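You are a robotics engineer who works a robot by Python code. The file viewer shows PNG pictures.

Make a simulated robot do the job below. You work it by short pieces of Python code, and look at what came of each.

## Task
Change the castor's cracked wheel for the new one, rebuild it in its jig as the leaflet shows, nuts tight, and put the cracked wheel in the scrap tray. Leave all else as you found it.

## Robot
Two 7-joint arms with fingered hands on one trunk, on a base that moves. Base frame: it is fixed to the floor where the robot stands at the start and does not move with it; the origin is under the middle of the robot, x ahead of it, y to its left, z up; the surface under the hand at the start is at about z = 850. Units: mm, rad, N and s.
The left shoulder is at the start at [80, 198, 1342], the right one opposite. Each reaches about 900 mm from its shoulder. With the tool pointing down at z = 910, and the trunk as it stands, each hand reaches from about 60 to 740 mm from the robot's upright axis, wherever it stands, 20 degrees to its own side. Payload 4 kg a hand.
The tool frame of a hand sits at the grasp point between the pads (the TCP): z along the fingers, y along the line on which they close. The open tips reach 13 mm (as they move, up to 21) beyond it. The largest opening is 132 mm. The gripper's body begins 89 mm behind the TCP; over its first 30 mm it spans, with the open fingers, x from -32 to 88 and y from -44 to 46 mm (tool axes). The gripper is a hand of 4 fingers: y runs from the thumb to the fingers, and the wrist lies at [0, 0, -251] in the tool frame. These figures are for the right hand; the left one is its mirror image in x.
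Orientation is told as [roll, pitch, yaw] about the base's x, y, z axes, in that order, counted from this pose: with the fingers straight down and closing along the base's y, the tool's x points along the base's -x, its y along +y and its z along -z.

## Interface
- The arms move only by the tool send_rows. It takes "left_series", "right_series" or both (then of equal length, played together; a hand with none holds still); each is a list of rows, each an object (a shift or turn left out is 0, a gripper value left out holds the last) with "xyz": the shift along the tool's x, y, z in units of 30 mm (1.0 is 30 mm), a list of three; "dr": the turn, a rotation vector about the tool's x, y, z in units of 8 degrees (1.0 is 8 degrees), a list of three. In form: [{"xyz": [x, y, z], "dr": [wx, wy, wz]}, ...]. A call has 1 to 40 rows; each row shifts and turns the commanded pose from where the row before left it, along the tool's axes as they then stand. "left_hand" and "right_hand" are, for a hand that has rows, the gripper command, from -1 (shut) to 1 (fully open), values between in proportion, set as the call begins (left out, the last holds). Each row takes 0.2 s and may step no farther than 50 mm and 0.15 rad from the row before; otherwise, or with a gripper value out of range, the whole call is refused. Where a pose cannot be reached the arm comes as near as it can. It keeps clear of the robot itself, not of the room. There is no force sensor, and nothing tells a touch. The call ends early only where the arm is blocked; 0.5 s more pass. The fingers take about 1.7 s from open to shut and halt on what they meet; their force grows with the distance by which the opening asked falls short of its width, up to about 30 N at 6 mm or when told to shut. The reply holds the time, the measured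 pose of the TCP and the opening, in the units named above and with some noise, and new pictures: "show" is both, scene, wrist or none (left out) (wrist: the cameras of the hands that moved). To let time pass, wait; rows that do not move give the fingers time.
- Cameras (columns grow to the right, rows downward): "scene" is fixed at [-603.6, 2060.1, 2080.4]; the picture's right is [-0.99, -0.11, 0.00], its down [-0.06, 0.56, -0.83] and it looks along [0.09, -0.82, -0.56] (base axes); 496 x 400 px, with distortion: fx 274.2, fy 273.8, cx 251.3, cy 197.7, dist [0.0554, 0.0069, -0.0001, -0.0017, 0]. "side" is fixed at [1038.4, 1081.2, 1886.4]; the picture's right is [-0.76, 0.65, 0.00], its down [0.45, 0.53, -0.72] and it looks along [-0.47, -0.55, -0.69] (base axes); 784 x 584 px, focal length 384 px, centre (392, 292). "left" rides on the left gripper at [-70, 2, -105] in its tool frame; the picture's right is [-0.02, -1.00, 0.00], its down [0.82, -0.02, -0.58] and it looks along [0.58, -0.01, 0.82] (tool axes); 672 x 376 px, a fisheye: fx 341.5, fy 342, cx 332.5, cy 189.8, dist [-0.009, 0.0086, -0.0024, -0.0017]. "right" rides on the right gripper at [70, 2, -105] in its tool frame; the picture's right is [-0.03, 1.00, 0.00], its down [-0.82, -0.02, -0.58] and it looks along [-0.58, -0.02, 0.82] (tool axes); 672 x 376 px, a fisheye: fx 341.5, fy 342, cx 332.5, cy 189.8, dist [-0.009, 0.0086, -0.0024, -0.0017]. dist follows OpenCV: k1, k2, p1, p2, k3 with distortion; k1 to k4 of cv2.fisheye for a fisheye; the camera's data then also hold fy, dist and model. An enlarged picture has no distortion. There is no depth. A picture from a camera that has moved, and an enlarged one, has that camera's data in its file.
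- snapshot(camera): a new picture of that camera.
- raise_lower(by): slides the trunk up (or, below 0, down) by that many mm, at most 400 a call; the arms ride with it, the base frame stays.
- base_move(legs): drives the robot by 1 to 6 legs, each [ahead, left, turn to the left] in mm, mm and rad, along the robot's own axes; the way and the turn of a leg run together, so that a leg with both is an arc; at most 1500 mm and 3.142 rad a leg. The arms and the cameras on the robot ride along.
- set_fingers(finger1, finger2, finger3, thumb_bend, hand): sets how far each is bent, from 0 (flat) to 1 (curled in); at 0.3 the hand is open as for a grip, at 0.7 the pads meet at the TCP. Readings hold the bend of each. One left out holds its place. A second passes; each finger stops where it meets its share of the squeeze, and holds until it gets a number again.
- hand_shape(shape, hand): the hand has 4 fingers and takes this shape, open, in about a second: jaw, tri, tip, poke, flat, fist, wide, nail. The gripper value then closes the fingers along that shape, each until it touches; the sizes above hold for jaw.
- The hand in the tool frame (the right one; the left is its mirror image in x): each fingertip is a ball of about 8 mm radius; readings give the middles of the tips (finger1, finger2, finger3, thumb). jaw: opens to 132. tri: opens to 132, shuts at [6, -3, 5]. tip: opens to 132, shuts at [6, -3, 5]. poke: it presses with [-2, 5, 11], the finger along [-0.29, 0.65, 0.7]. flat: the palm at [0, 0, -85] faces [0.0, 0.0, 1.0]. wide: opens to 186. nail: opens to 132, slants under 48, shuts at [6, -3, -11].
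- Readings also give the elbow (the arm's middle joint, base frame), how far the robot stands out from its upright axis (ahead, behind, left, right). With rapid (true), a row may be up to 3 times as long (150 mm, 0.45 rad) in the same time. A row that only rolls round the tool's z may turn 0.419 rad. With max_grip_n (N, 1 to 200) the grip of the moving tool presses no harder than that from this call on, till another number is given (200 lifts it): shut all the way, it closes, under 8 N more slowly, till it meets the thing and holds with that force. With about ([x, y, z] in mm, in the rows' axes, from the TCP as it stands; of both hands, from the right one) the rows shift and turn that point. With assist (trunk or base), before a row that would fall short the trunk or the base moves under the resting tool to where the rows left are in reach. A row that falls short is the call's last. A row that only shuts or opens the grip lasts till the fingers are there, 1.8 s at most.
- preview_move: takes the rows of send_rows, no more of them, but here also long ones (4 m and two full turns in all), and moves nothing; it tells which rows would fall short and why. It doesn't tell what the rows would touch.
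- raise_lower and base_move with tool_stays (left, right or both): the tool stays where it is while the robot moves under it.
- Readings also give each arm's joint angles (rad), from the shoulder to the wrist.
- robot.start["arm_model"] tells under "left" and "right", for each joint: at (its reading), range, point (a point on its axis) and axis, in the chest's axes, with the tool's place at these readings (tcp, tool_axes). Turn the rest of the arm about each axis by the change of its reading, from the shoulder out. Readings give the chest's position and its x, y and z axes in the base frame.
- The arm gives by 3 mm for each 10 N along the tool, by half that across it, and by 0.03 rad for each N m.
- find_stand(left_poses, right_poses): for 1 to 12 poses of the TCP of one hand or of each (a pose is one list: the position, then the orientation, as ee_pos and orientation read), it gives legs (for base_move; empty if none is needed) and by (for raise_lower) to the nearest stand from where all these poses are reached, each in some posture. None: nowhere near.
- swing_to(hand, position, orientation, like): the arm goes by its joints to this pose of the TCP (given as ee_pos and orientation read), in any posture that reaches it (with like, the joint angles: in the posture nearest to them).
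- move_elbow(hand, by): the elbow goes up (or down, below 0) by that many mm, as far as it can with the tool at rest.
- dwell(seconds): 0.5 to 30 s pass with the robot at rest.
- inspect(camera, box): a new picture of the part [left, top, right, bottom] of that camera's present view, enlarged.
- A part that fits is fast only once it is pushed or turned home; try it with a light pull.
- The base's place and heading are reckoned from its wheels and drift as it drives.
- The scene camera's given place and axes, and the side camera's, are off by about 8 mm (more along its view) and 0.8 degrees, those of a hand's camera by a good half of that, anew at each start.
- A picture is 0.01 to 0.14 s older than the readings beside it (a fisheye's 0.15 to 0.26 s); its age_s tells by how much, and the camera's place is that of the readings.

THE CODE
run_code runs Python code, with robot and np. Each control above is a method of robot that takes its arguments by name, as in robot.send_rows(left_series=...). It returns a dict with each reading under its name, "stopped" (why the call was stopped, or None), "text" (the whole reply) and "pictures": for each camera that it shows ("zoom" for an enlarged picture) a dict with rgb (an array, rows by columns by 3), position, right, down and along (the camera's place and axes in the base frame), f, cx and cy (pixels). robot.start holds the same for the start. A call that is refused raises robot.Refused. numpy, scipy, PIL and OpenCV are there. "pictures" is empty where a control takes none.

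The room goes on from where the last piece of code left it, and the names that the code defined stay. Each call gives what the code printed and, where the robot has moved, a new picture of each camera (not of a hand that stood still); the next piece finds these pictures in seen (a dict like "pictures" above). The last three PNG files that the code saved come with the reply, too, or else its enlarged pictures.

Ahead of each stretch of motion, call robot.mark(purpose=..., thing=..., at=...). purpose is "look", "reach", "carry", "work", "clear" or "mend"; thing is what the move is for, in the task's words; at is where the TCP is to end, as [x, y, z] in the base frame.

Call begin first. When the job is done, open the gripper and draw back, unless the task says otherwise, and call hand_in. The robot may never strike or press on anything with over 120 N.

Request:
begin()

```text
The code runs in /workdir/runs/start0.
time_s: 0.0
left_ee_pos: [408.0, 350.5, 1007.8]
left_orientation: [-0.001, 0.0, 0.0]
left_grip_width: 132.0
left_shape: jaw
left_bend: [0.3, 0.3, 0.3, 0.3]
left_fingertips: [[-17.9, 73.7, 5.6], [18.1, 74.2, 4.6], [17.6, -73.7, 5.7], [-18.2, -74.7, 5.1]]
left_joint angles: [0.438, -0.593, 1.665, 0.976, 1.234, -2.796, 2.367]
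left_elbow: [144.2, 225.7, 1153.4]
right_ee_pos: [642.4, -11.0, 1043.0]
right_orientation: [0.0, 0.001, -0.001]
right_grip_width: 132.0
right_shape: jaw
right_bend: [0.3, 0.3, 0.3, 0.3]
right_fingertips: [[18.2, 73.5, 4.9], [-17.8, 74.0, 4.7], [-18.5, -73.9, 5.2], [18.6, -74.4, 4.8]]
right_joint angles: [-0.323, 0.792, 0.541, 0.611, 2.135, 2.529, 0.887]
right_elbow: [356.6, -103.8, 1221.9]
trunk travel left (down, up): [-751.0, 89.0]
robot x, y, heading: [2.5, 0.1, -0.005]
stands out: [702.0, 275.0, 434.0, 282.0]
chest position: [3.2, 1.7, 1340.8]
chest axes: [[1.0, 0.0, -0.0026], [0.0, 1.0, -0.0009], [0.0026, 0.0009, 1.0]]
at 0 s; pictures: scene, right, left, side
```

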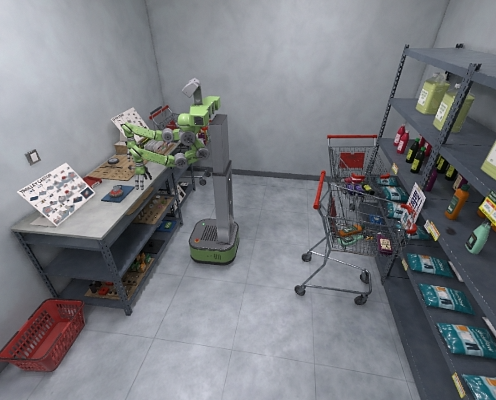

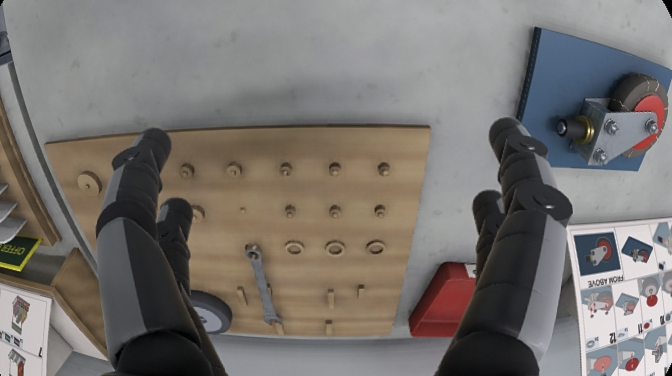

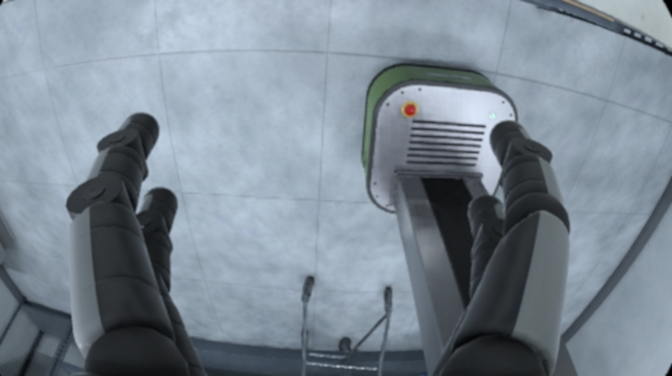

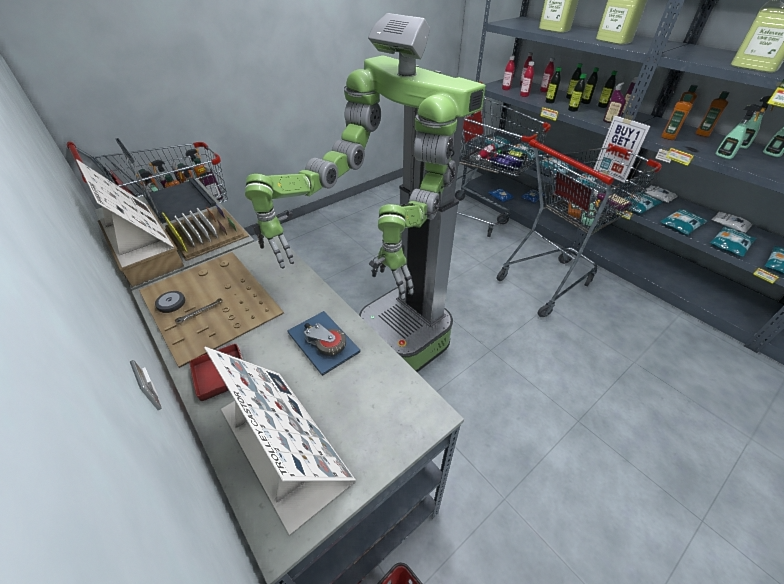

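```python
from PIL import Image
import cv2, json
print(robot.start.keys())
print(json.dumps(robot.start['arm_model'], default=str))
def save(p,name,scale=1):
    im=Image.fromarray(p['rgb'] if isinstance(p,dict) else p)
    if scale!=1: im=im.resize((int(im.width*scale),int(im.height*scale)),Image.LANCZOS)
    im.save(name)
r=robot.inspect(camera='side',box=[195,335,365,495]); save(r['pictures']['zoom'],'a.png'); print(r['text'])
r=robot.inspect(camera='scene',box=[10,155,100,235]); save(r['pictures']['zoom'],'b.png')
r=robot.inspect(camera='right',box=[555,205,672,376]); save(r['pictures']['zoom'],'c.png')
print({k:(v if k!='rgb' else v.shape) for k,v in r['pictures']['zoom'].items()})
```

```text
dict_keys(['stopped', 'text', 'time_s', 'left_ee_pos', 'left_orientation', 'left_grip_width', 'left_shape', 'left_bend', 'left_fingertips', 'left_joint angles', 'left_elbow', 'right_ee_pos', 'right_orientation', 'right_grip_width', 'right_shape', 'right_bend', 'right_fingertips', 'right_joint angles', 'right_elbow', 'trunk travel left (down, up)', 'robot x, y, heading', 'stands out', 'chest position', 'chest axes', 'pictures', 'arm_model'])
{"left": {"at": [0.4379, -0.59359, 1.66452, 0.97546, 1.23395, -2.79514, 2.36667], "range": [[-1.8675, 1.8675], [-1.15192, 2.16421], [-0.45379, 1.65806], [0.03491, 2.56563], [-2.86234, 2.86234], [-2.86234, 2.86234], [-3.00197, 3.00197]], "point": [[76.3, 196.2, 100.6], [76.5, 196.3, 0.5], [-8.2, 156.6, -139.0], [141.1, 226.5, -187.4], [234.6, 270.3, -174.4], [401.4, 348.4, -78.9], [401.8, 348.6, -148.9]], "axis": [[-0.0026, -0.0009, 1.0], [0.424, -0.9057, 0.0003], [0.424, -0.9057, 0.0003], [0.424, -0.9057, 0.0003], [-0.8039, -0.3765, -0.4603], [-0.6216, -0.6068, 0.4954], [-0.0053, -0.0025, 1.0]], "slides": [false, false, false, false, false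, false, false], "tcp": [402.8, 349.0, -330.2], "tool_axes": [[-1.0, 0.0004, -0.0053], [0.0004, 1.0, 0.0025], [0.0053, 0.0025, -1.0]]}, "right": {"at": [-0.32201, 0.79238, 0.54123, 0.61069, 2.13436, 2.52898, 0.88593], "range": [[-1.8675, 1.8675], [-1.15192, 2.16421], [-0.45379, 1.65806], [0.03491, 2.56563], [-2.86234, 2.86234], [-2.86234, 2.86234], [-3.00197, 3.00197]], "point": [[76.3, -198.8, 100.2], [76.5, -198.7, 0.2], [190.3, -160.8, -117.4], [353.2, -106.4, -121.4], [451.9, -73.5, -119.0], [634.9, -12.4, -42.8], [635.2, -12.3, -112.8]], "axis": [[0.0026, 0.0009, -1.0], [0.3165, -0.9486, 0.0], [0.3165, -0.9486, 0.0], [0.3165, -0.9486, 0.0], [0.8822, 0.2944, 0.3674], [0.55, 0.6711, -0.4971], [0.0042, 0.0012, -1.0]], "slides": [false, false, false, false, false, false, false], "tcp": [636.0, -12.1, -294.2], "tool_axes": [[-1.0, 0.0003, -0.0042], [0.0003, 1.0, 0.0012], [0.0042, 0.0012, -1.0]]}}
3.65 times; it has an f, cx and cy of its own
{'position': array([ 572. ,  -10.4, 1148.9]), 'right': array([ 2.630e-02,  9.997e-01, -4.000e-04]), 'down': array([ 0.8157, -0.0212,  0.5781]), 'along': array([ 0.5779, -0.0156, -0.8159]), 'f': 321.2, 'cx': -16.9, 'cy': -16.9, 'age_s': 0.23, 'rgb': (672, 672, 3)}
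at 0 s; pictures: a.png, b.png, c.png
```

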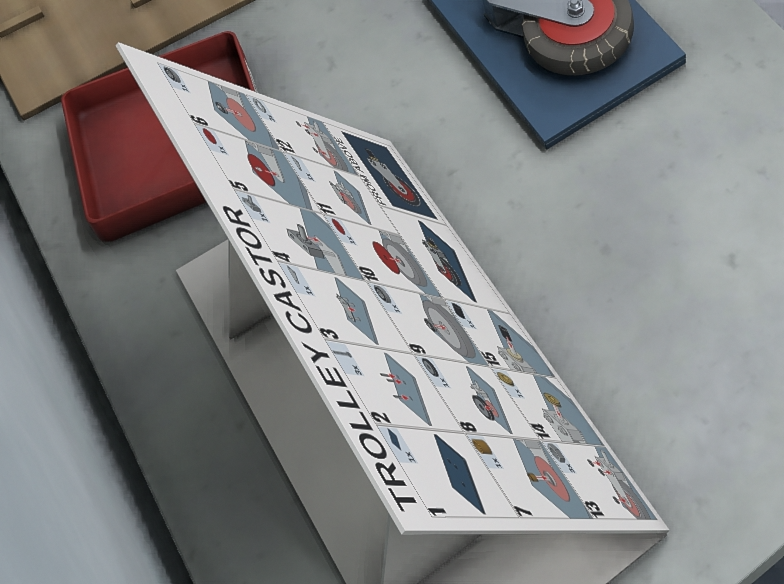

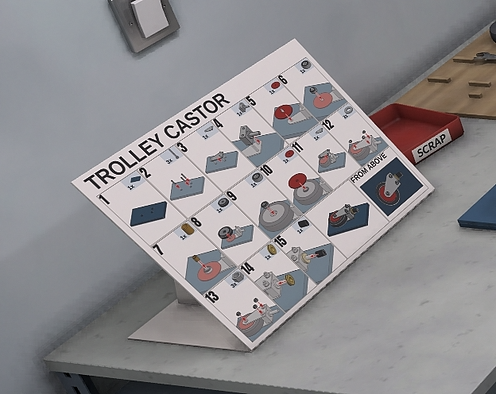

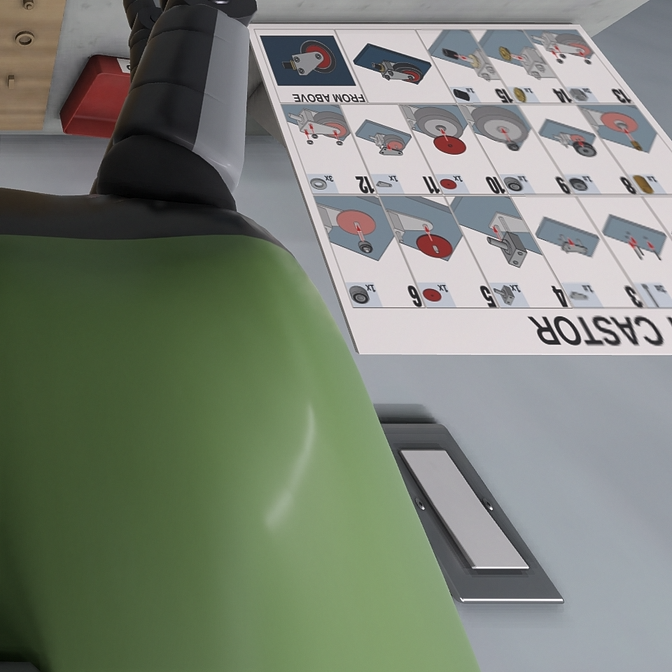

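```python
def zoom(cam,box,name=None,rot=0):
    r=robot.inspect(camera=cam,box=[int(round(b)) for b in box]); p=r['pictures']['zoom']
    if name:
        im=Image.fromarray(p['rgb'])
        if rot: im=im.rotate(rot,expand=True,resample=Image.BICUBIC)
        im.save(name)
    return p
z1=zoom('right',[570,215,630,290],'a.png',180)
z2=zoom('right',[620,215,672,290],'b.png',180)
z3=zoom('right',[575,285,672,376],'c.png',180)
for z in (z1,z2,z3): print(z['f'],z['cx'],z['cy'],z['rgb'].shape, z['along'])
```

```text
1631.3 -1369.6 -79.9 (672, 672, 3) [ 0.5779 -0.0156 -0.8159]
1314.8 -1484.6 -46.8 (672, 672, 3) [ 0.5779 -0.0156 -0.8159]
374.5 -131.3 -131.3 (672, 672, 3) [ 0.5779 -0.0156 -0.8159]
at 0 s; pictures: a.png, b.png, c.png
```

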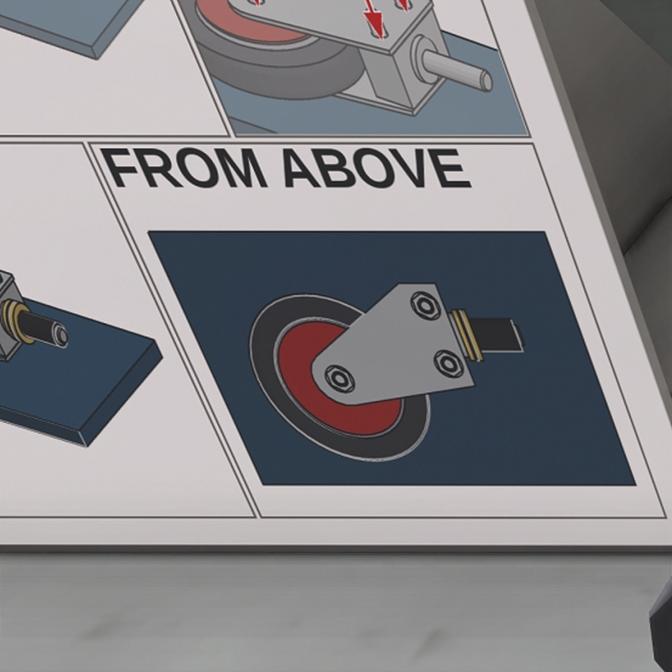

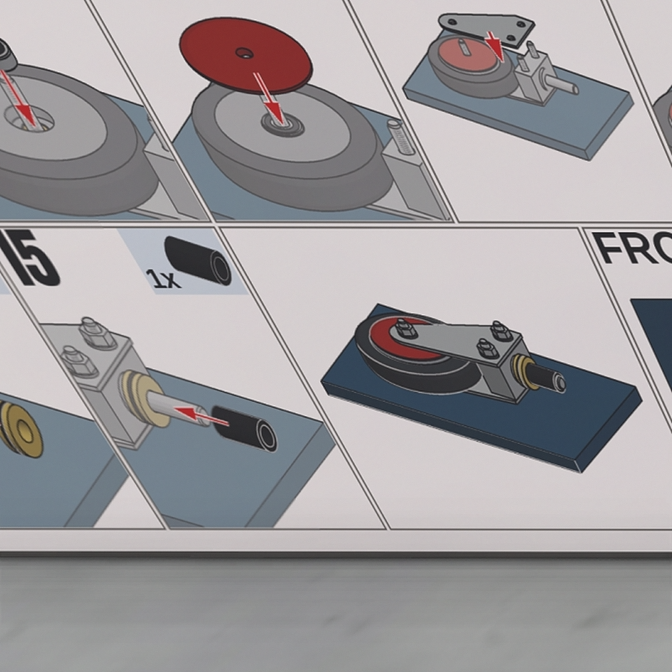

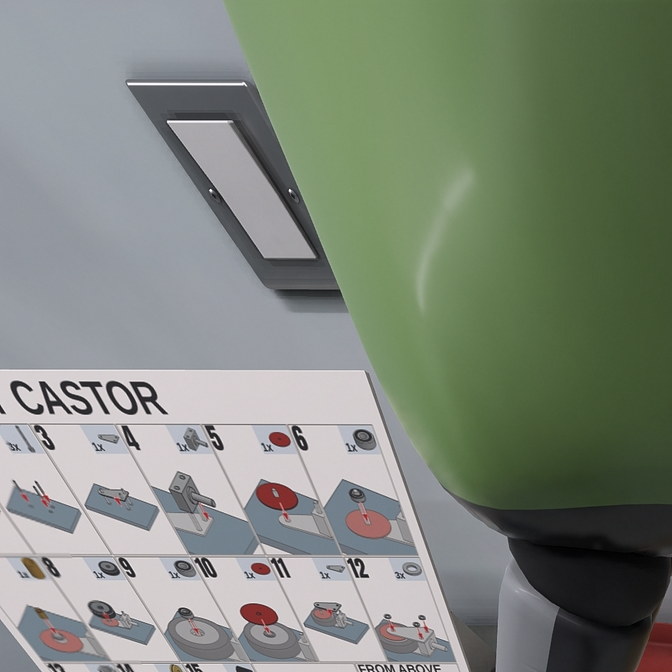

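```python
def Kof(p): return np.array([[p['f'],0,p['cx']],[0,p['f'],p['cy']],[0,0,1.]])
def Rof(p): return np.array([p['right'],p['down'],p['along']])
def ray(p,u,v):
    d=Rof(p).T@np.linalg.solve(Kof(p),[u,v,1.]); return d/np.linalg.norm(d)
def proj(p,X):
    q=Kof(p)@Rof(p)@(np.asarray(X,float)-p['position']); return q[:2]/q[2]
def onz(p,u,v,z):
    d=ray(p,u,v); return p['position']+d*(z-p['position'][2])/d[2]
def tri(obs):
    A=np.zeros((3,3));b=np.zeros(3)
    for p,u,v in obs:
        d=ray(p,u,v);M=np.eye(3)-np.outer(d,d);A+=M;b+=M@p['position']
    X=np.linalg.solve(A,b)
    return X,[np.linalg.norm(np.cross(X-p['position'],ray(p,u,v))) for p,u,v in obs]
zs=[]
for y in range(215,376-20,25):
    for x in range(565,672-20,22):
        try: zs.append(zoom('right',[x,y,min(x+30,672),min(y+30,376)]))
        except Exception as e: print(e)
print(len(zs),[round(z['f']) for z in zs])
p0=zoom('right',[555,205,672,376])
# leaflet plane homography from p0: grid corners
src=np.float32([[255,24],[587,24],[712,353],[358,353]])
def Hn(p): return Kof(p)@Rof(p)
# directions of corners
W,Hh=2200,1800
# points in p0 -> canvas (upright): bottom right corner of leaflet -> (255,24)
dst=np.float32([[2150,1750],[400,1750],[400,50],[2150,50]])
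src=np.float32([[252,24],[588,24],[760,353],[358,353]])
H0=cv2.getPerspectiveTransform(src,dst)
can=cv2.warpPerspective(p0['rgb'],H0,(W,Hh))
for z in sorted(zs,key=lambda z:z['f']):
    Hz=H0@Hn(p0)@np.linalg.inv(Hn(z))
    w=cv2.warpPerspective(z['rgb'],Hz,(W,Hh),flags=cv2.INTER_CUBIC)
    m=cv2.warpPerspective(np.full(z['rgb'].shape[:2],255,np.uint8),Hz,(W,Hh))
    m=cv2.erode(m,np.ones((7,7)))>250
    can[m]=w[m]
save(can[200:800],'a.png');save(can[700:1280],'b.png');save(can[1200:1800],'c.png')
```

```text
24 [2507, 2507, 2507, 2507, 2507, 2507, 2507, 2410, 2507, 2507, 2507, 2252, 2507, 2507, 2498, 2075, 2507, 2507, 2293, 1885, 2507, 2482, 2069, 1681]
at 0 s; pictures: none, as the robot has not moved
```

View /workdir/runs/start0/a.png

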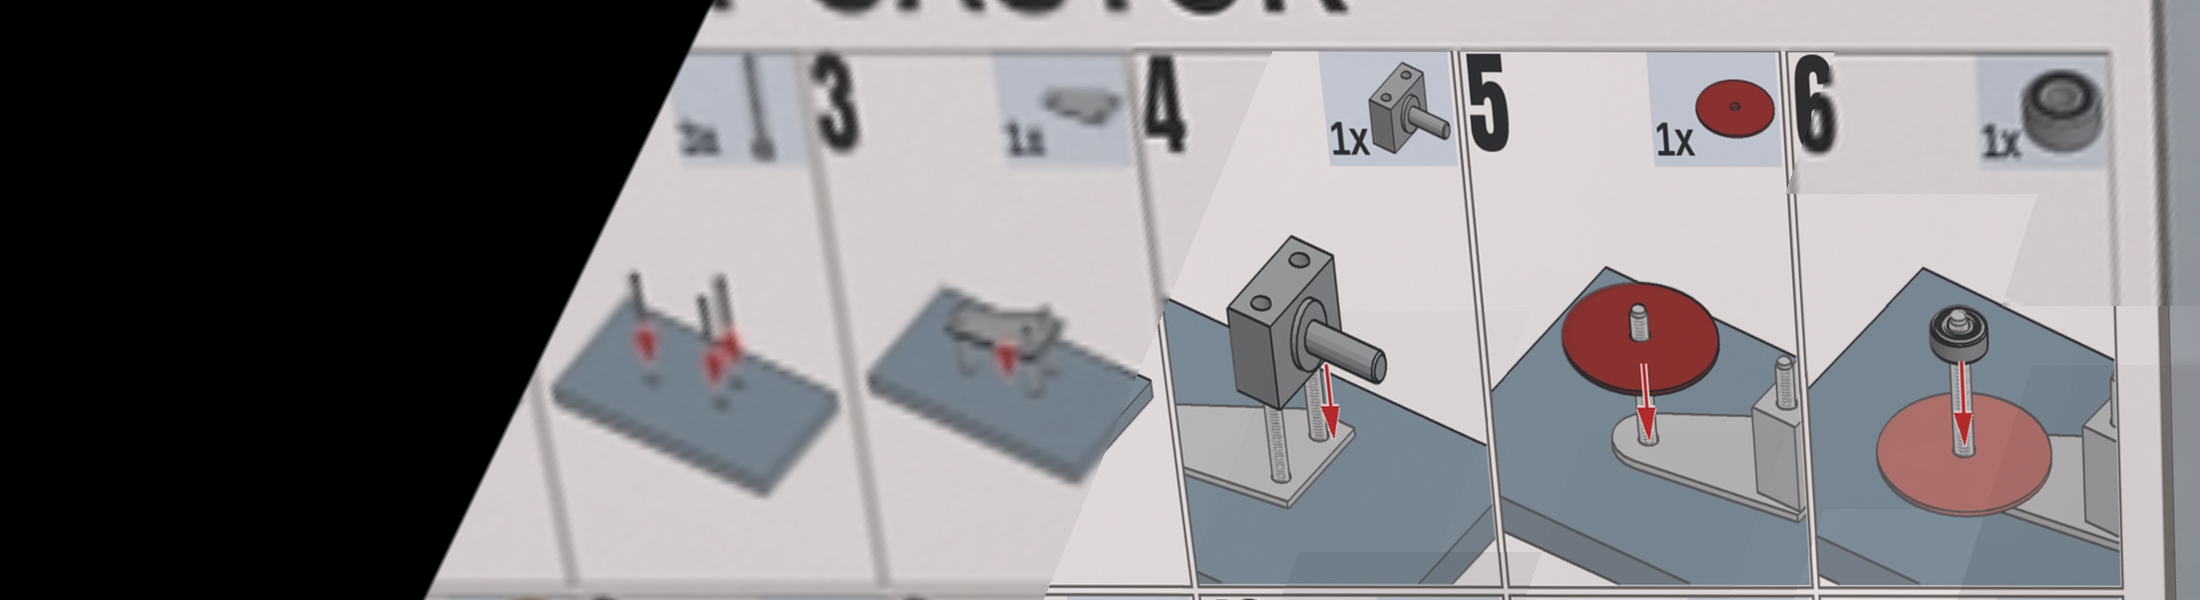

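View /workdir/runs/start0/b.png

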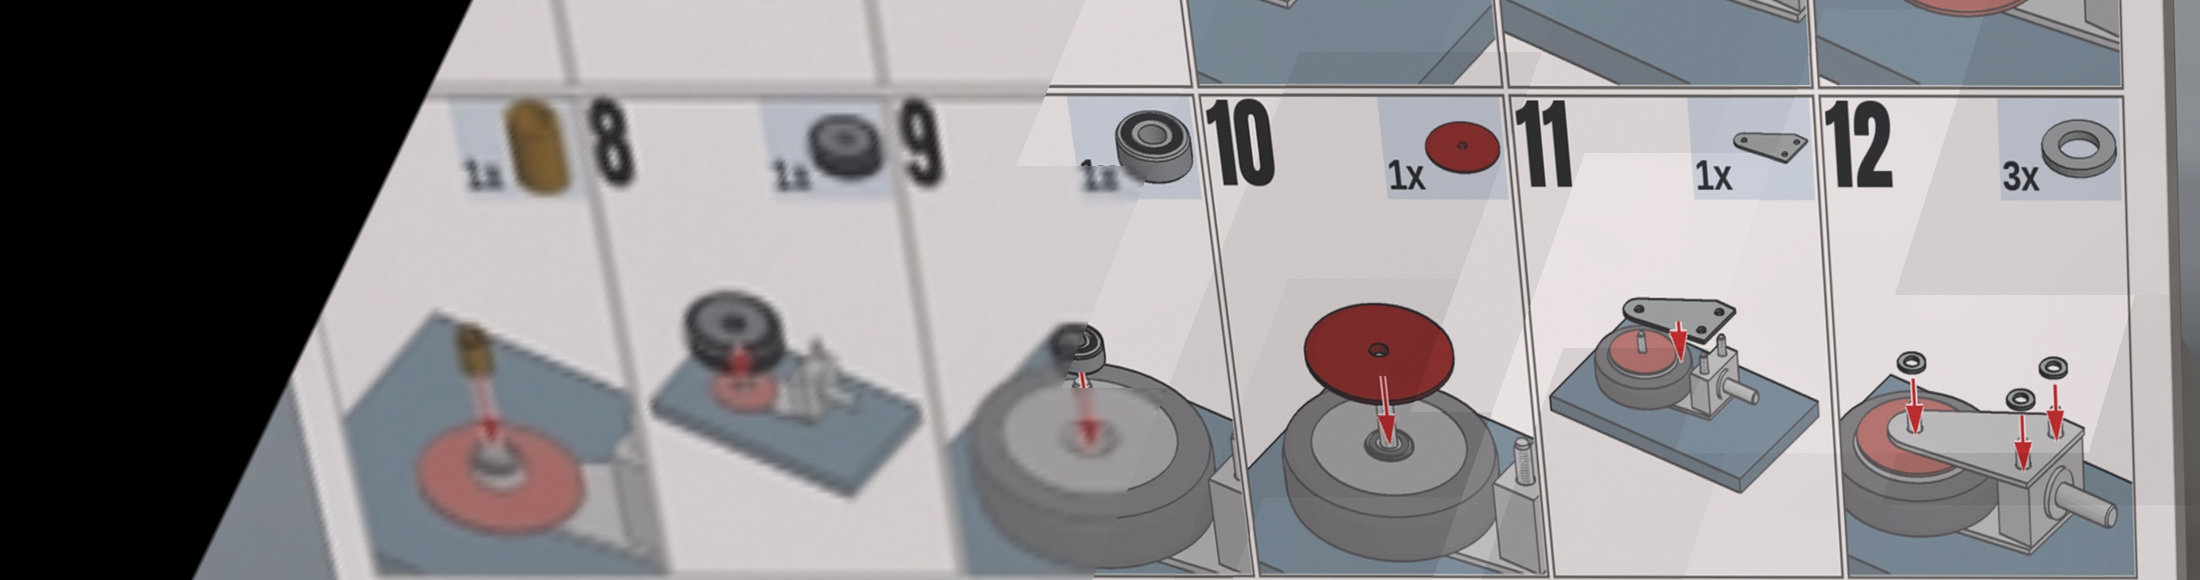

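View /workdir/runs/start0/c.png

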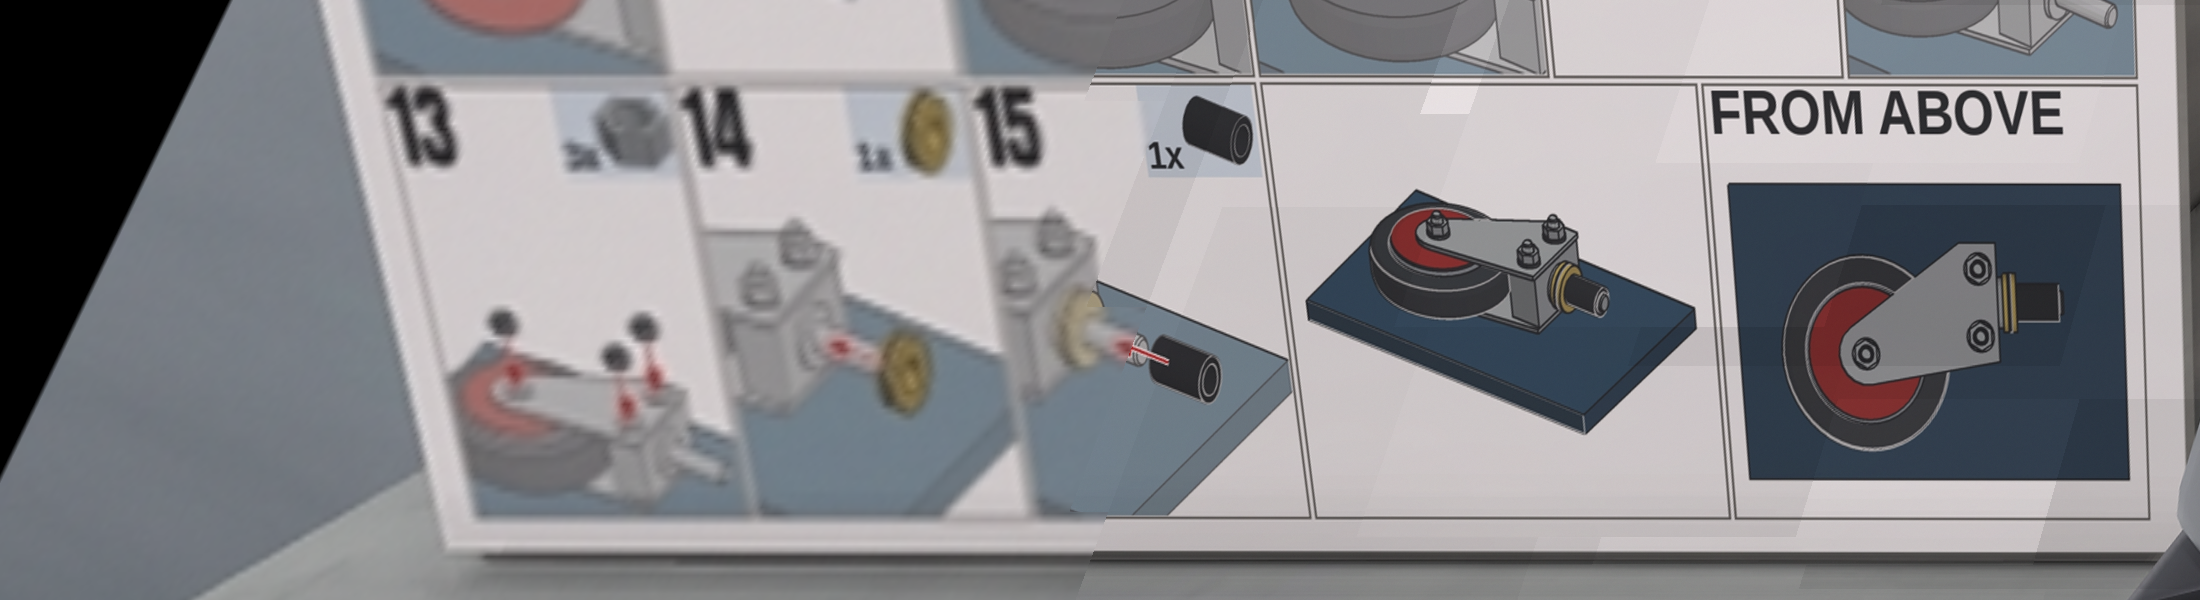

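```python
zc=zoom('right',[540,55,672,180],'a1.png')
zs1=zoom('side',[282,303,366,380],'a2.png')
zs2=zoom('side',[135,245,295,375],'a3.png')
for z in (zc,zs1,zs2): print(z['f'],z['cx'],z['cy'],z['rgb'].shape)
```

```text
656.8 -458.2 570.8 (672, 672, 3)
2909.9 907.7 -83.4 (584, 784, 3)
1723.6 1187.1 211.1 (584, 784, 3)
at 0 s; pictures: a1.png, a2.png, a3.png
```

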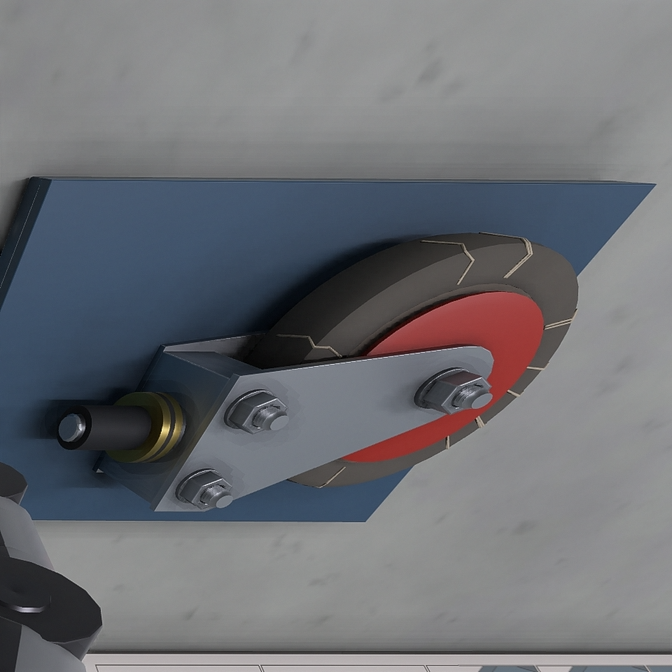

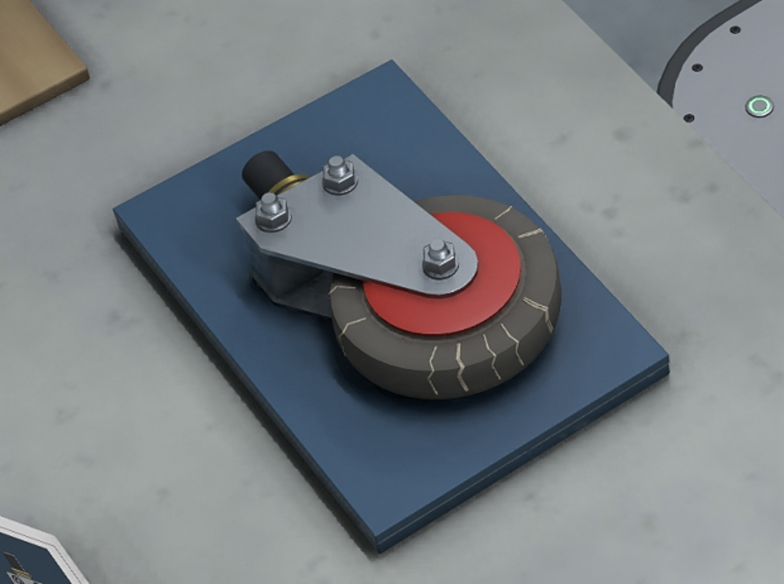

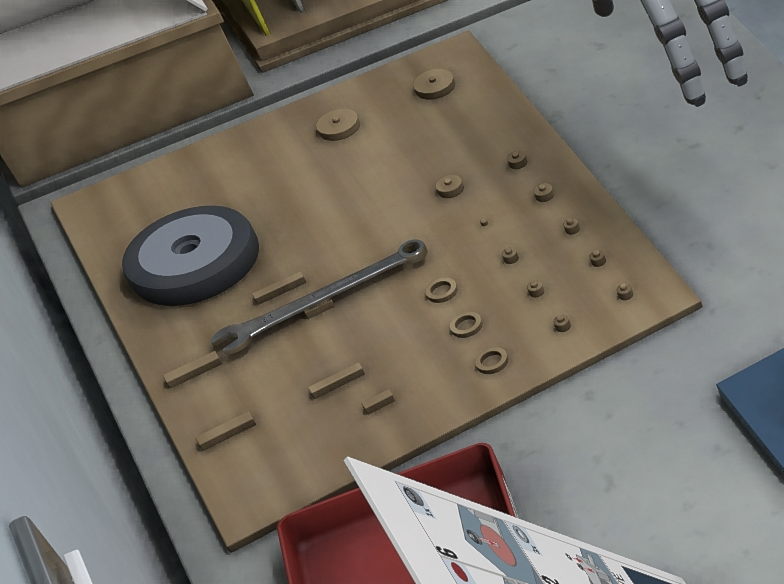

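```python
zb1=zoom('right',[225,140,415,345],'a1.png')
zb2=zoom('side',[172,290,232,332],'a2.png')
zb3=zoom('right',[232,235,300,340],'a3.png')
for z in (zb1,zb2,zb3): print(z['f'],z['cx'],z['cy'],z['rgb'].shape)
```

```text
1019.1 379.8 154.6 (672, 672, 3)
5013.3 2874.7 43.7 (584, 784, 3)
1901.5 736.8 -253.3 (672, 672, 3)
at 0 s; pictures: a1.png, a2.png, a3.png
```

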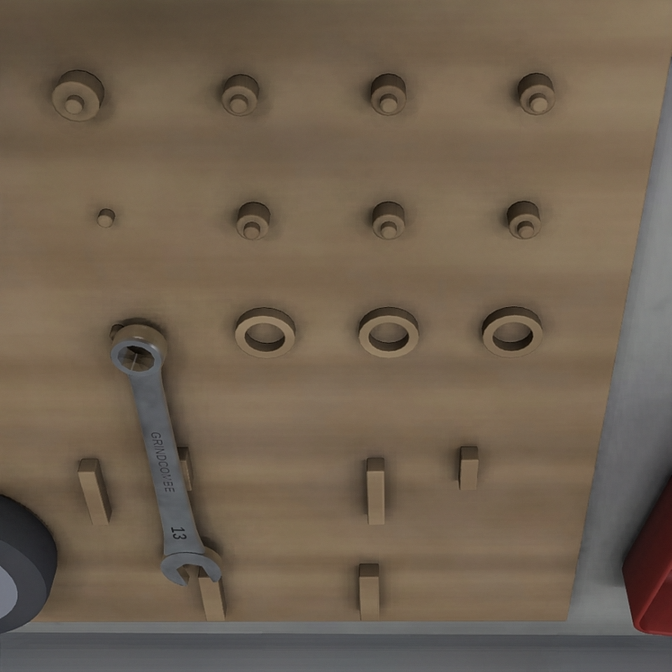

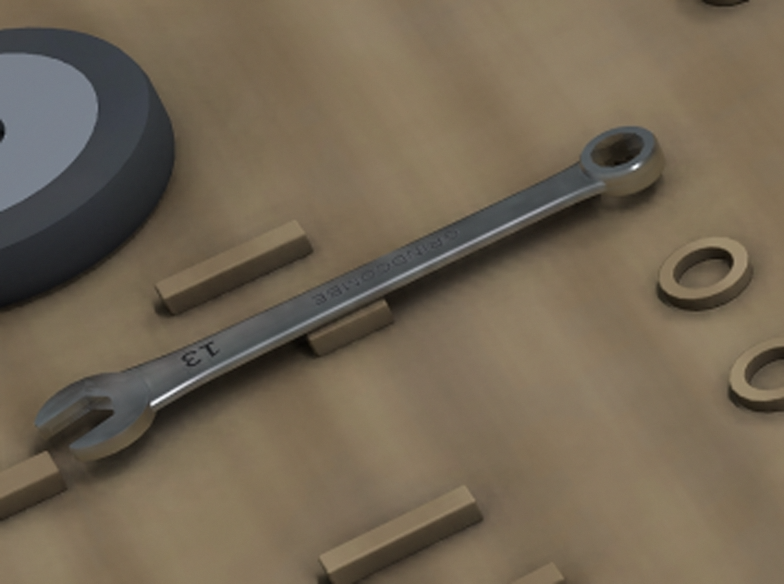

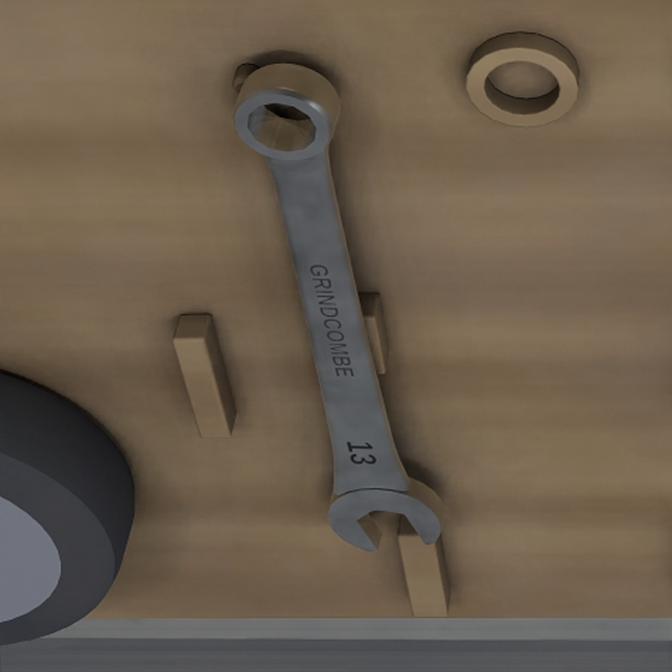

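```python
def ortho(p,x0,x1,y0,y1,z,s):
    # picture: up=+x, left=+y
    W=int((y1-y0)*s);H=int((x1-x0)*s)
    A=np.array([[0,-1/s,x1],[-1/s,0,y1],[0,0,z]],float)
    A[:,2]-=p['position']
    Hm=Kof(p)@Rof(p)@A
    return cv2.warpPerspective(p['rgb'],Hm,(W,H),flags=cv2.INTER_CUBIC|cv2.WARP_INVERSE_MAP)
def grid(im,x0,x1,y0,y1,s,step,col=(255,255,0)):
    im=im.copy()
    for x in np.arange(np.ceil(x0/step)*step,x1,step):
        v=int(round((x1-x)*s)); cv2.line(im,(0,v),(12,v),col,1); cv2.putText(im,str(int(x)),(13,v+4),0,0.4,col,1)
        for y in np.arange(np.ceil(y0/step)*step,y1,step):
            u=int(round((y1-y)*s)); cv2.drawMarker(im,(u,v),col,cv2.MARKER_CROSS,5,1)
    for y in np.arange(np.ceil(y0/step)*step,y1,step):
        u=int(round((y1-y)*s)); cv2.putText(im,str(int(y)),(u-12,12),0,0.4,col,1)
    return im
zall=zoom('side',[120,230,480,500])
b=(400,1150,-420,700)
save(grid(ortho(zall,*b,850,1),*b,1,100),'a1.png')
zr=zoom('right',[40,20,672,376])
print(zr['f'])
save(grid(ortho(zr,*b,850,1),*b,1,100),'a2.png')
# triangulate
pts={'nutA':((478,399),(440,245)),'nutB':((278,422),(335,162)),'nutC':((222,500),(268,199))}
for k,(a,c) in pts.items(): print(k,tri([(zc,*a),(zs1,*c)]))
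for k,(a,c) in {'j1':((50,180),(392,60)),'j2':((655,184),(668,356)),'j3':((366,521),(380,539))}.items(): print(k,tri([(zc,*a),(zs1,*c)]))
for k,(a,c) in {'p1':((537,104),(625,286)),'p2':((388,104),(597,253)),'p3':((238,104),(571,221)),'p4':((74,104),(543,186)),'p5':((525,230),(562,318)),'ring':((136,353),(412,248))}.items(): print(k,tri([(zb1,*a),(zs2,*c)]))
```

```text
191.0
nutA (array([669.06392647, 333.36000458, 913.99026315]), [np.float64(0.5907665144037202), np.float64(0.5907665144038856)])
nutB (array([677.0655706 , 264.03285443, 914.45217466]), [np.float64(0.5285515402199077), np.float64(0.5285515402197857)])
nutC (array([710.87763691, 262.90108763, 913.78037927]), [np.float64(0.506917892736901), np.float64(0.5069178927366782)])
j1 (array([600.60950672, 180.68611836, 860.8123154 ]), [np.float64(0.6185953232578247), np.float64(0.6185953232580805)])
j2 (array([607.26391965, 410.5384897 , 860.96934554]), [np.float64(0.10672879981244163), np.float64(0.10672879981257435)])
j3 (array([756.10093939, 407.61580254, 859.24854229]), [np.float64(0.837362442978128), np.float64(0.8373624429781575)])
p1 (array([756.04245269,  36.65958961, 862.62319301]), [np.float64(0.5443156362758698), np.float64(0.5443156362757704)])
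p2 (array([755.61395135, -13.27554608, 862.14688809]), [np.float64(1.133576205593963), np.float64(1.133576205594101)])
p3 (array([754.74286223, -63.53138773, 861.582861  ]), [np.float64(1.2401610043990274), np.float64(1.2401610043991054)])
p4 (array([ 753.58272342, -118.7921903 ,  861.93426185]), [np.float64(1.8282961096998842), np.float64(1.8282961096998152)])
p5 (array([811.18391033,  35.74955081, 861.74824004]), [np.float64(0.7216819644097464), np.float64(0.7216819644097227)])
ring (array([ 871.46454994, -117.43030572,  862.55926465]), [np.float64(1.8721526275302405), np.float64(1.8721526275303315)])
at 0 s; pictures: a1.png, a2.png
```

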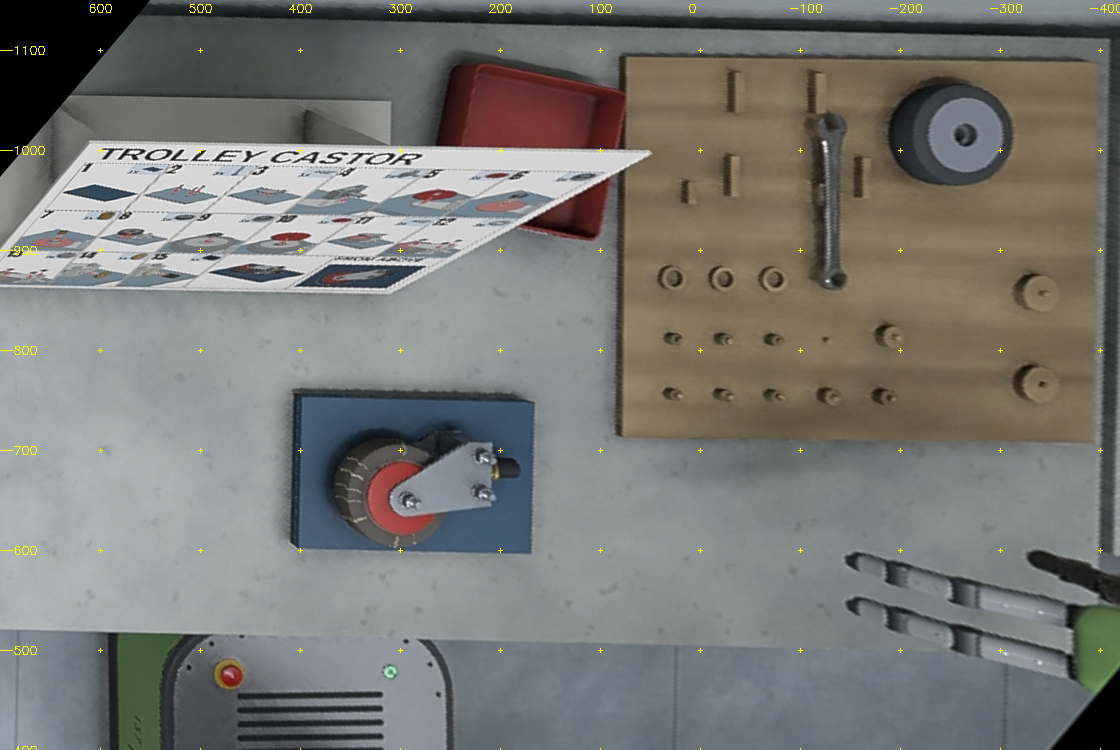

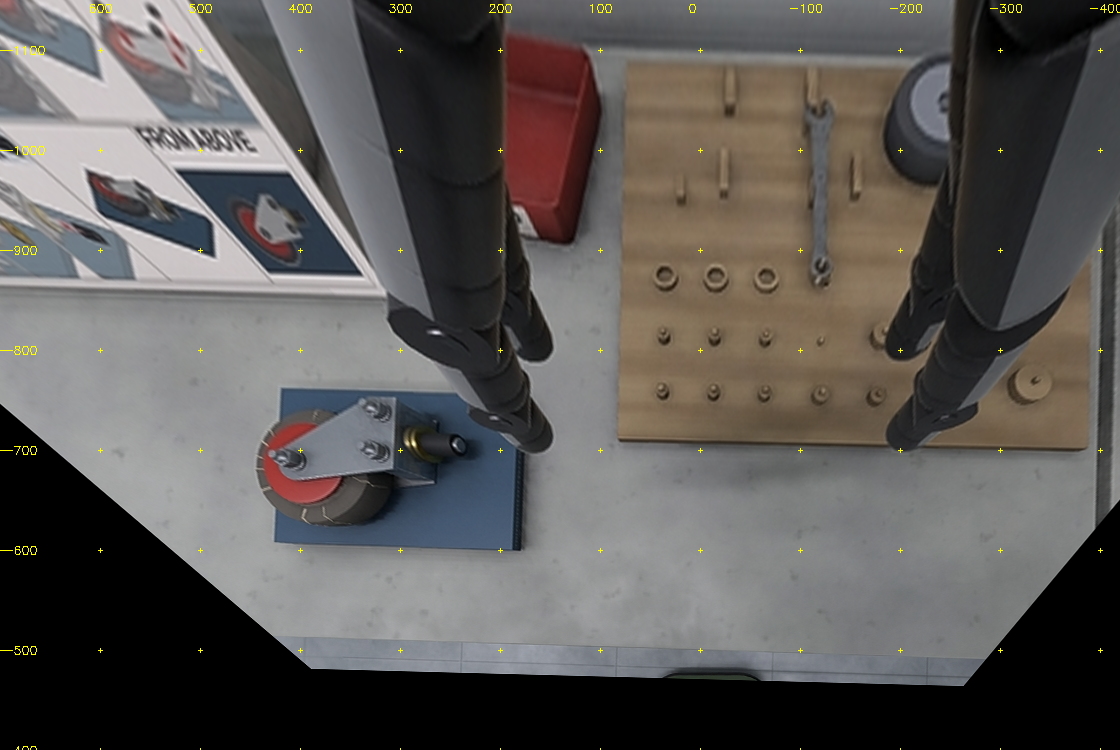

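```python
q1=zoom('right',[243,239,265,261]); q2=zoom('right',[258,306,282,330])
q3=zoom('side',[210,295,228,309]); q4=zoom('side',[172,315,190,329])
def tile(ims,h=500,cols=None):
    out=[]
    for im in ims:
        im=im['rgb'] if isinstance(im,dict) else im
        out.append(cv2.resize(im,(int(im.shape[1]*h/im.shape[0]),h),interpolation=cv2.INTER_AREA if im.shape[0]>h else cv2.INTER_CUBIC))
    return np.hstack(out)
save(tile([q1,q2],672),'a1.png'); save(tile([q3,q4]),'a2.png')
q5=zoom('left',[390,85,450,145]); q6=zoom('right',[590,115,665,170])
save(tile([q5,q6],672),'a3.png')
print([q['f'] for q in (q1,q2,q3,q4,q5,q6)])
```

```text
[2506.8, 2506.8, 6138.7, 6138.7, 2506.8, 1153.5]
at 0 s; pictures: a1.png, a2.png, a3.png
```

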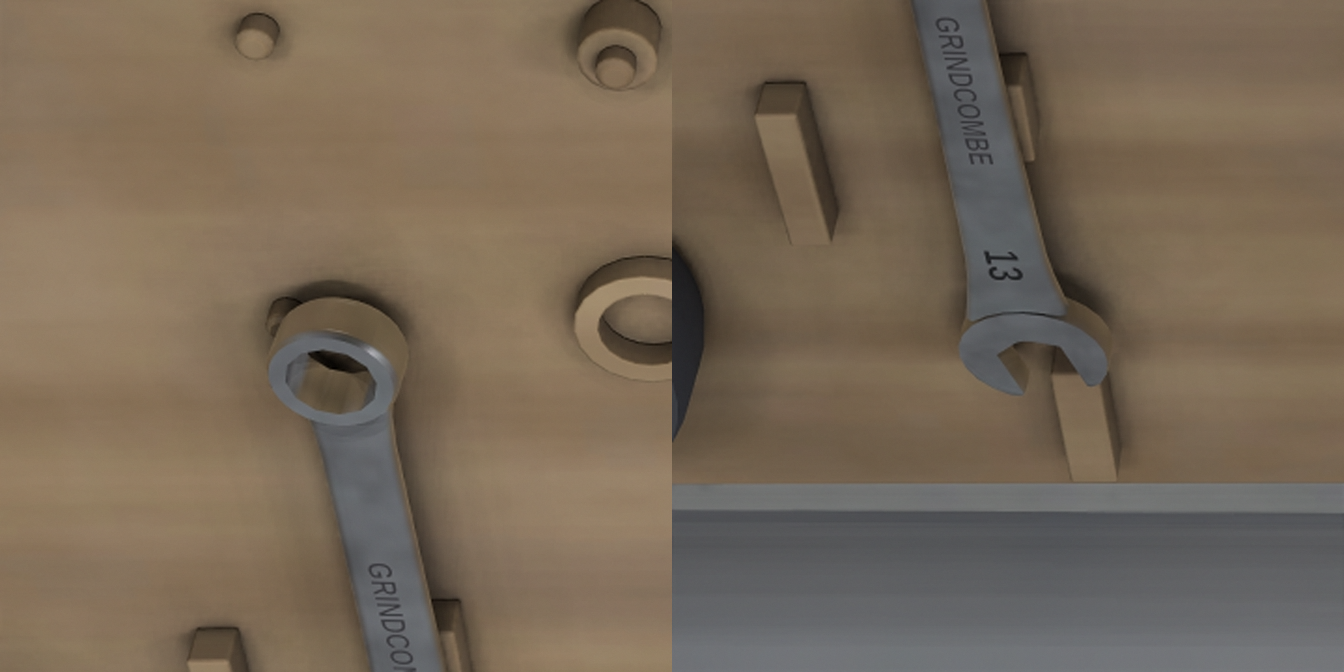

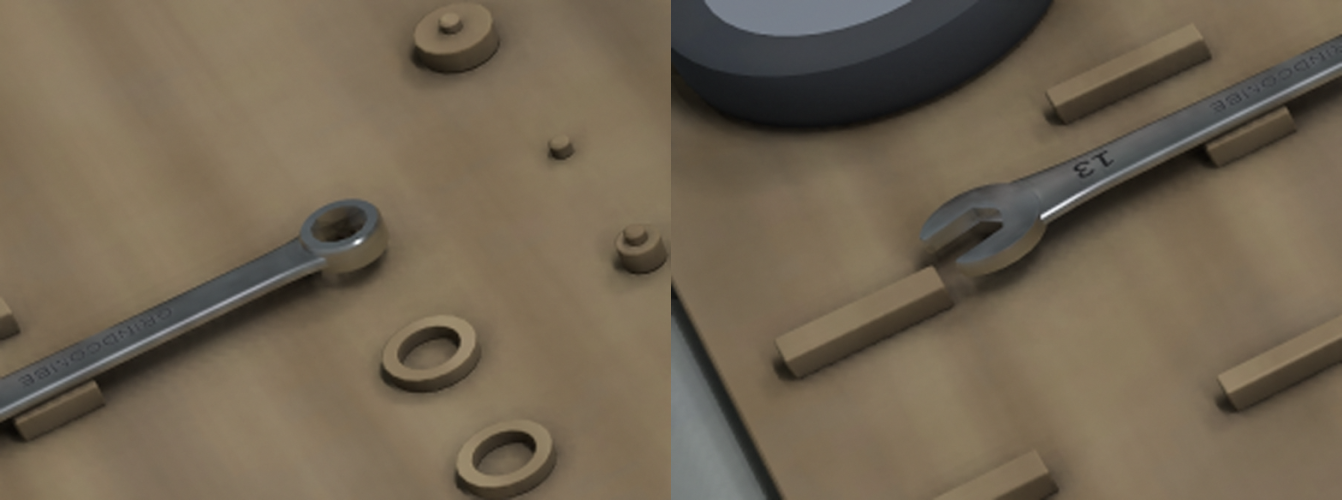

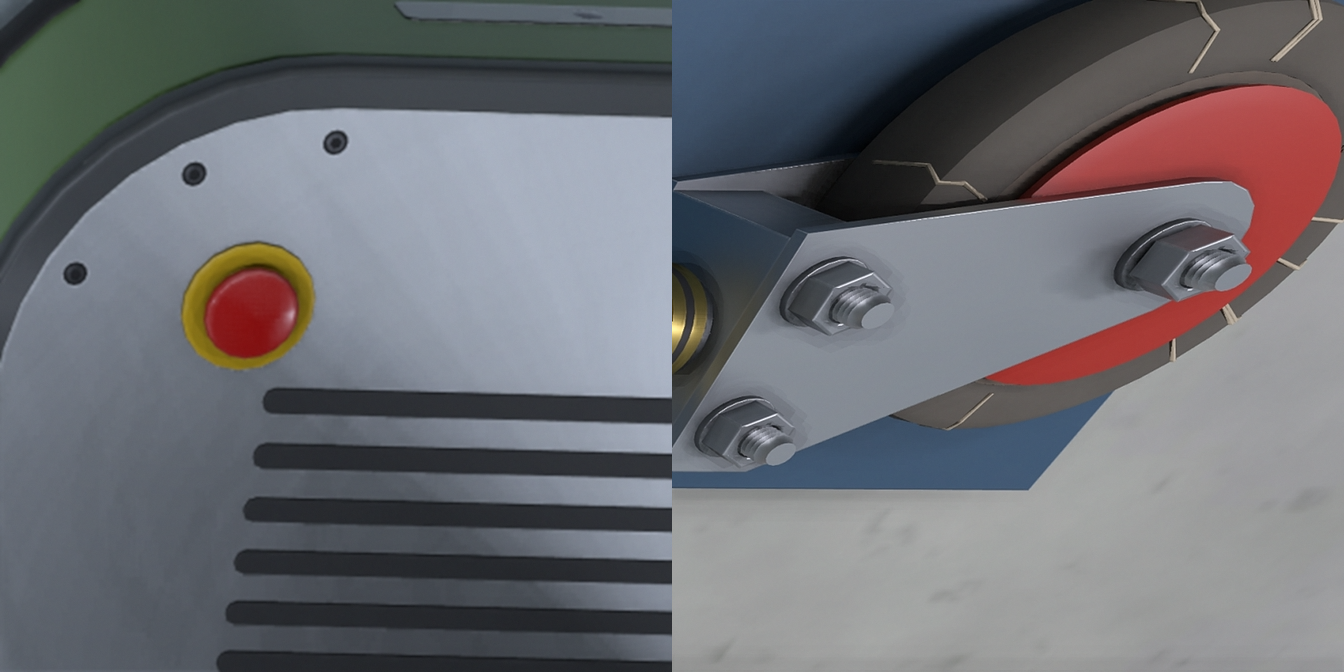

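```python
b=(850,1060,-180,-70)
save(np.hstack([grid(ortho(zb3,*b,860,4),*b,4,20),grid(ortho(zb2,*b,860,4),*b,4,20)]),'a1.png')
b=(600,740,210,400)
save(np.hstack([grid(ortho(zc,*b,899,3.5),*b,3.5,20),grid(ortho(zs1,*b,899,3.5),*b,3.5,20)]),'a2.png')
for k,(a,c) in {'13':((360,453),(199,354)),'G':((318,271),(455,236)),'E':((345,373),(318,298)),'ring':((283,125),(618,150)),'tipA':((376,550),(38,428)),'tipB':((433,543),(72,451)),'rail':((174,337),(297,221))}.items(): print(k,tri([(zb3,*a),(zb2,*c)]))
for k,(a,c) in {'pl1':((240,376),(353,155)),'pl2':((155,511),(238,218))}.items(): print(k,tri([(zc,*a),(zs1,*c)]))
```

```text
13 (array([ 992.4102566 , -117.49884599,  861.58161403]), [np.float64(1.3459052630694834), np.float64(1.3459052630692891)])
G (array([ 921.13077583, -116.64057434,  862.13930506]), [np.float64(0.7808455514788588), np.float64(0.7808455514786762)])
E (array([ 959.43198031, -116.46074325,  862.27137464]), [np.float64(1.4895887544003277), np.float64(1.4895887544000361)])
ring (array([ 872.10971236, -116.84025795,  864.05389344]), [np.float64(1.626134469115382), np.float64(1.626134469115552)])
tipA (array([1035.76471576, -119.28682367,  860.97242165]), [np.float64(1.0881451562409226), np.float64(1.0881451562407054)])
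tipB (array([1031.49254088, -103.50765018,  861.92620812]), [np.float64(1.1488029577776866), np.float64(1.1488029577777192)])
rail (array([ 952.54337656, -158.0693822 ,  856.07896607]), [np.float64(1.3289843849894243), np.float64(1.3289843849895384)])
pl1 (array([663.72066902, 254.10147885, 900.74923473]), [np.float64(0.32253871510660437), np.float64(0.3225387151069139)])
pl2 (array([722.86677879, 252.460187  , 900.57695069]), [np.float64(0.08718650003877133), np.float64(0.08718650003893046)])
at 0 s; pictures: a1.png, a2.png
```

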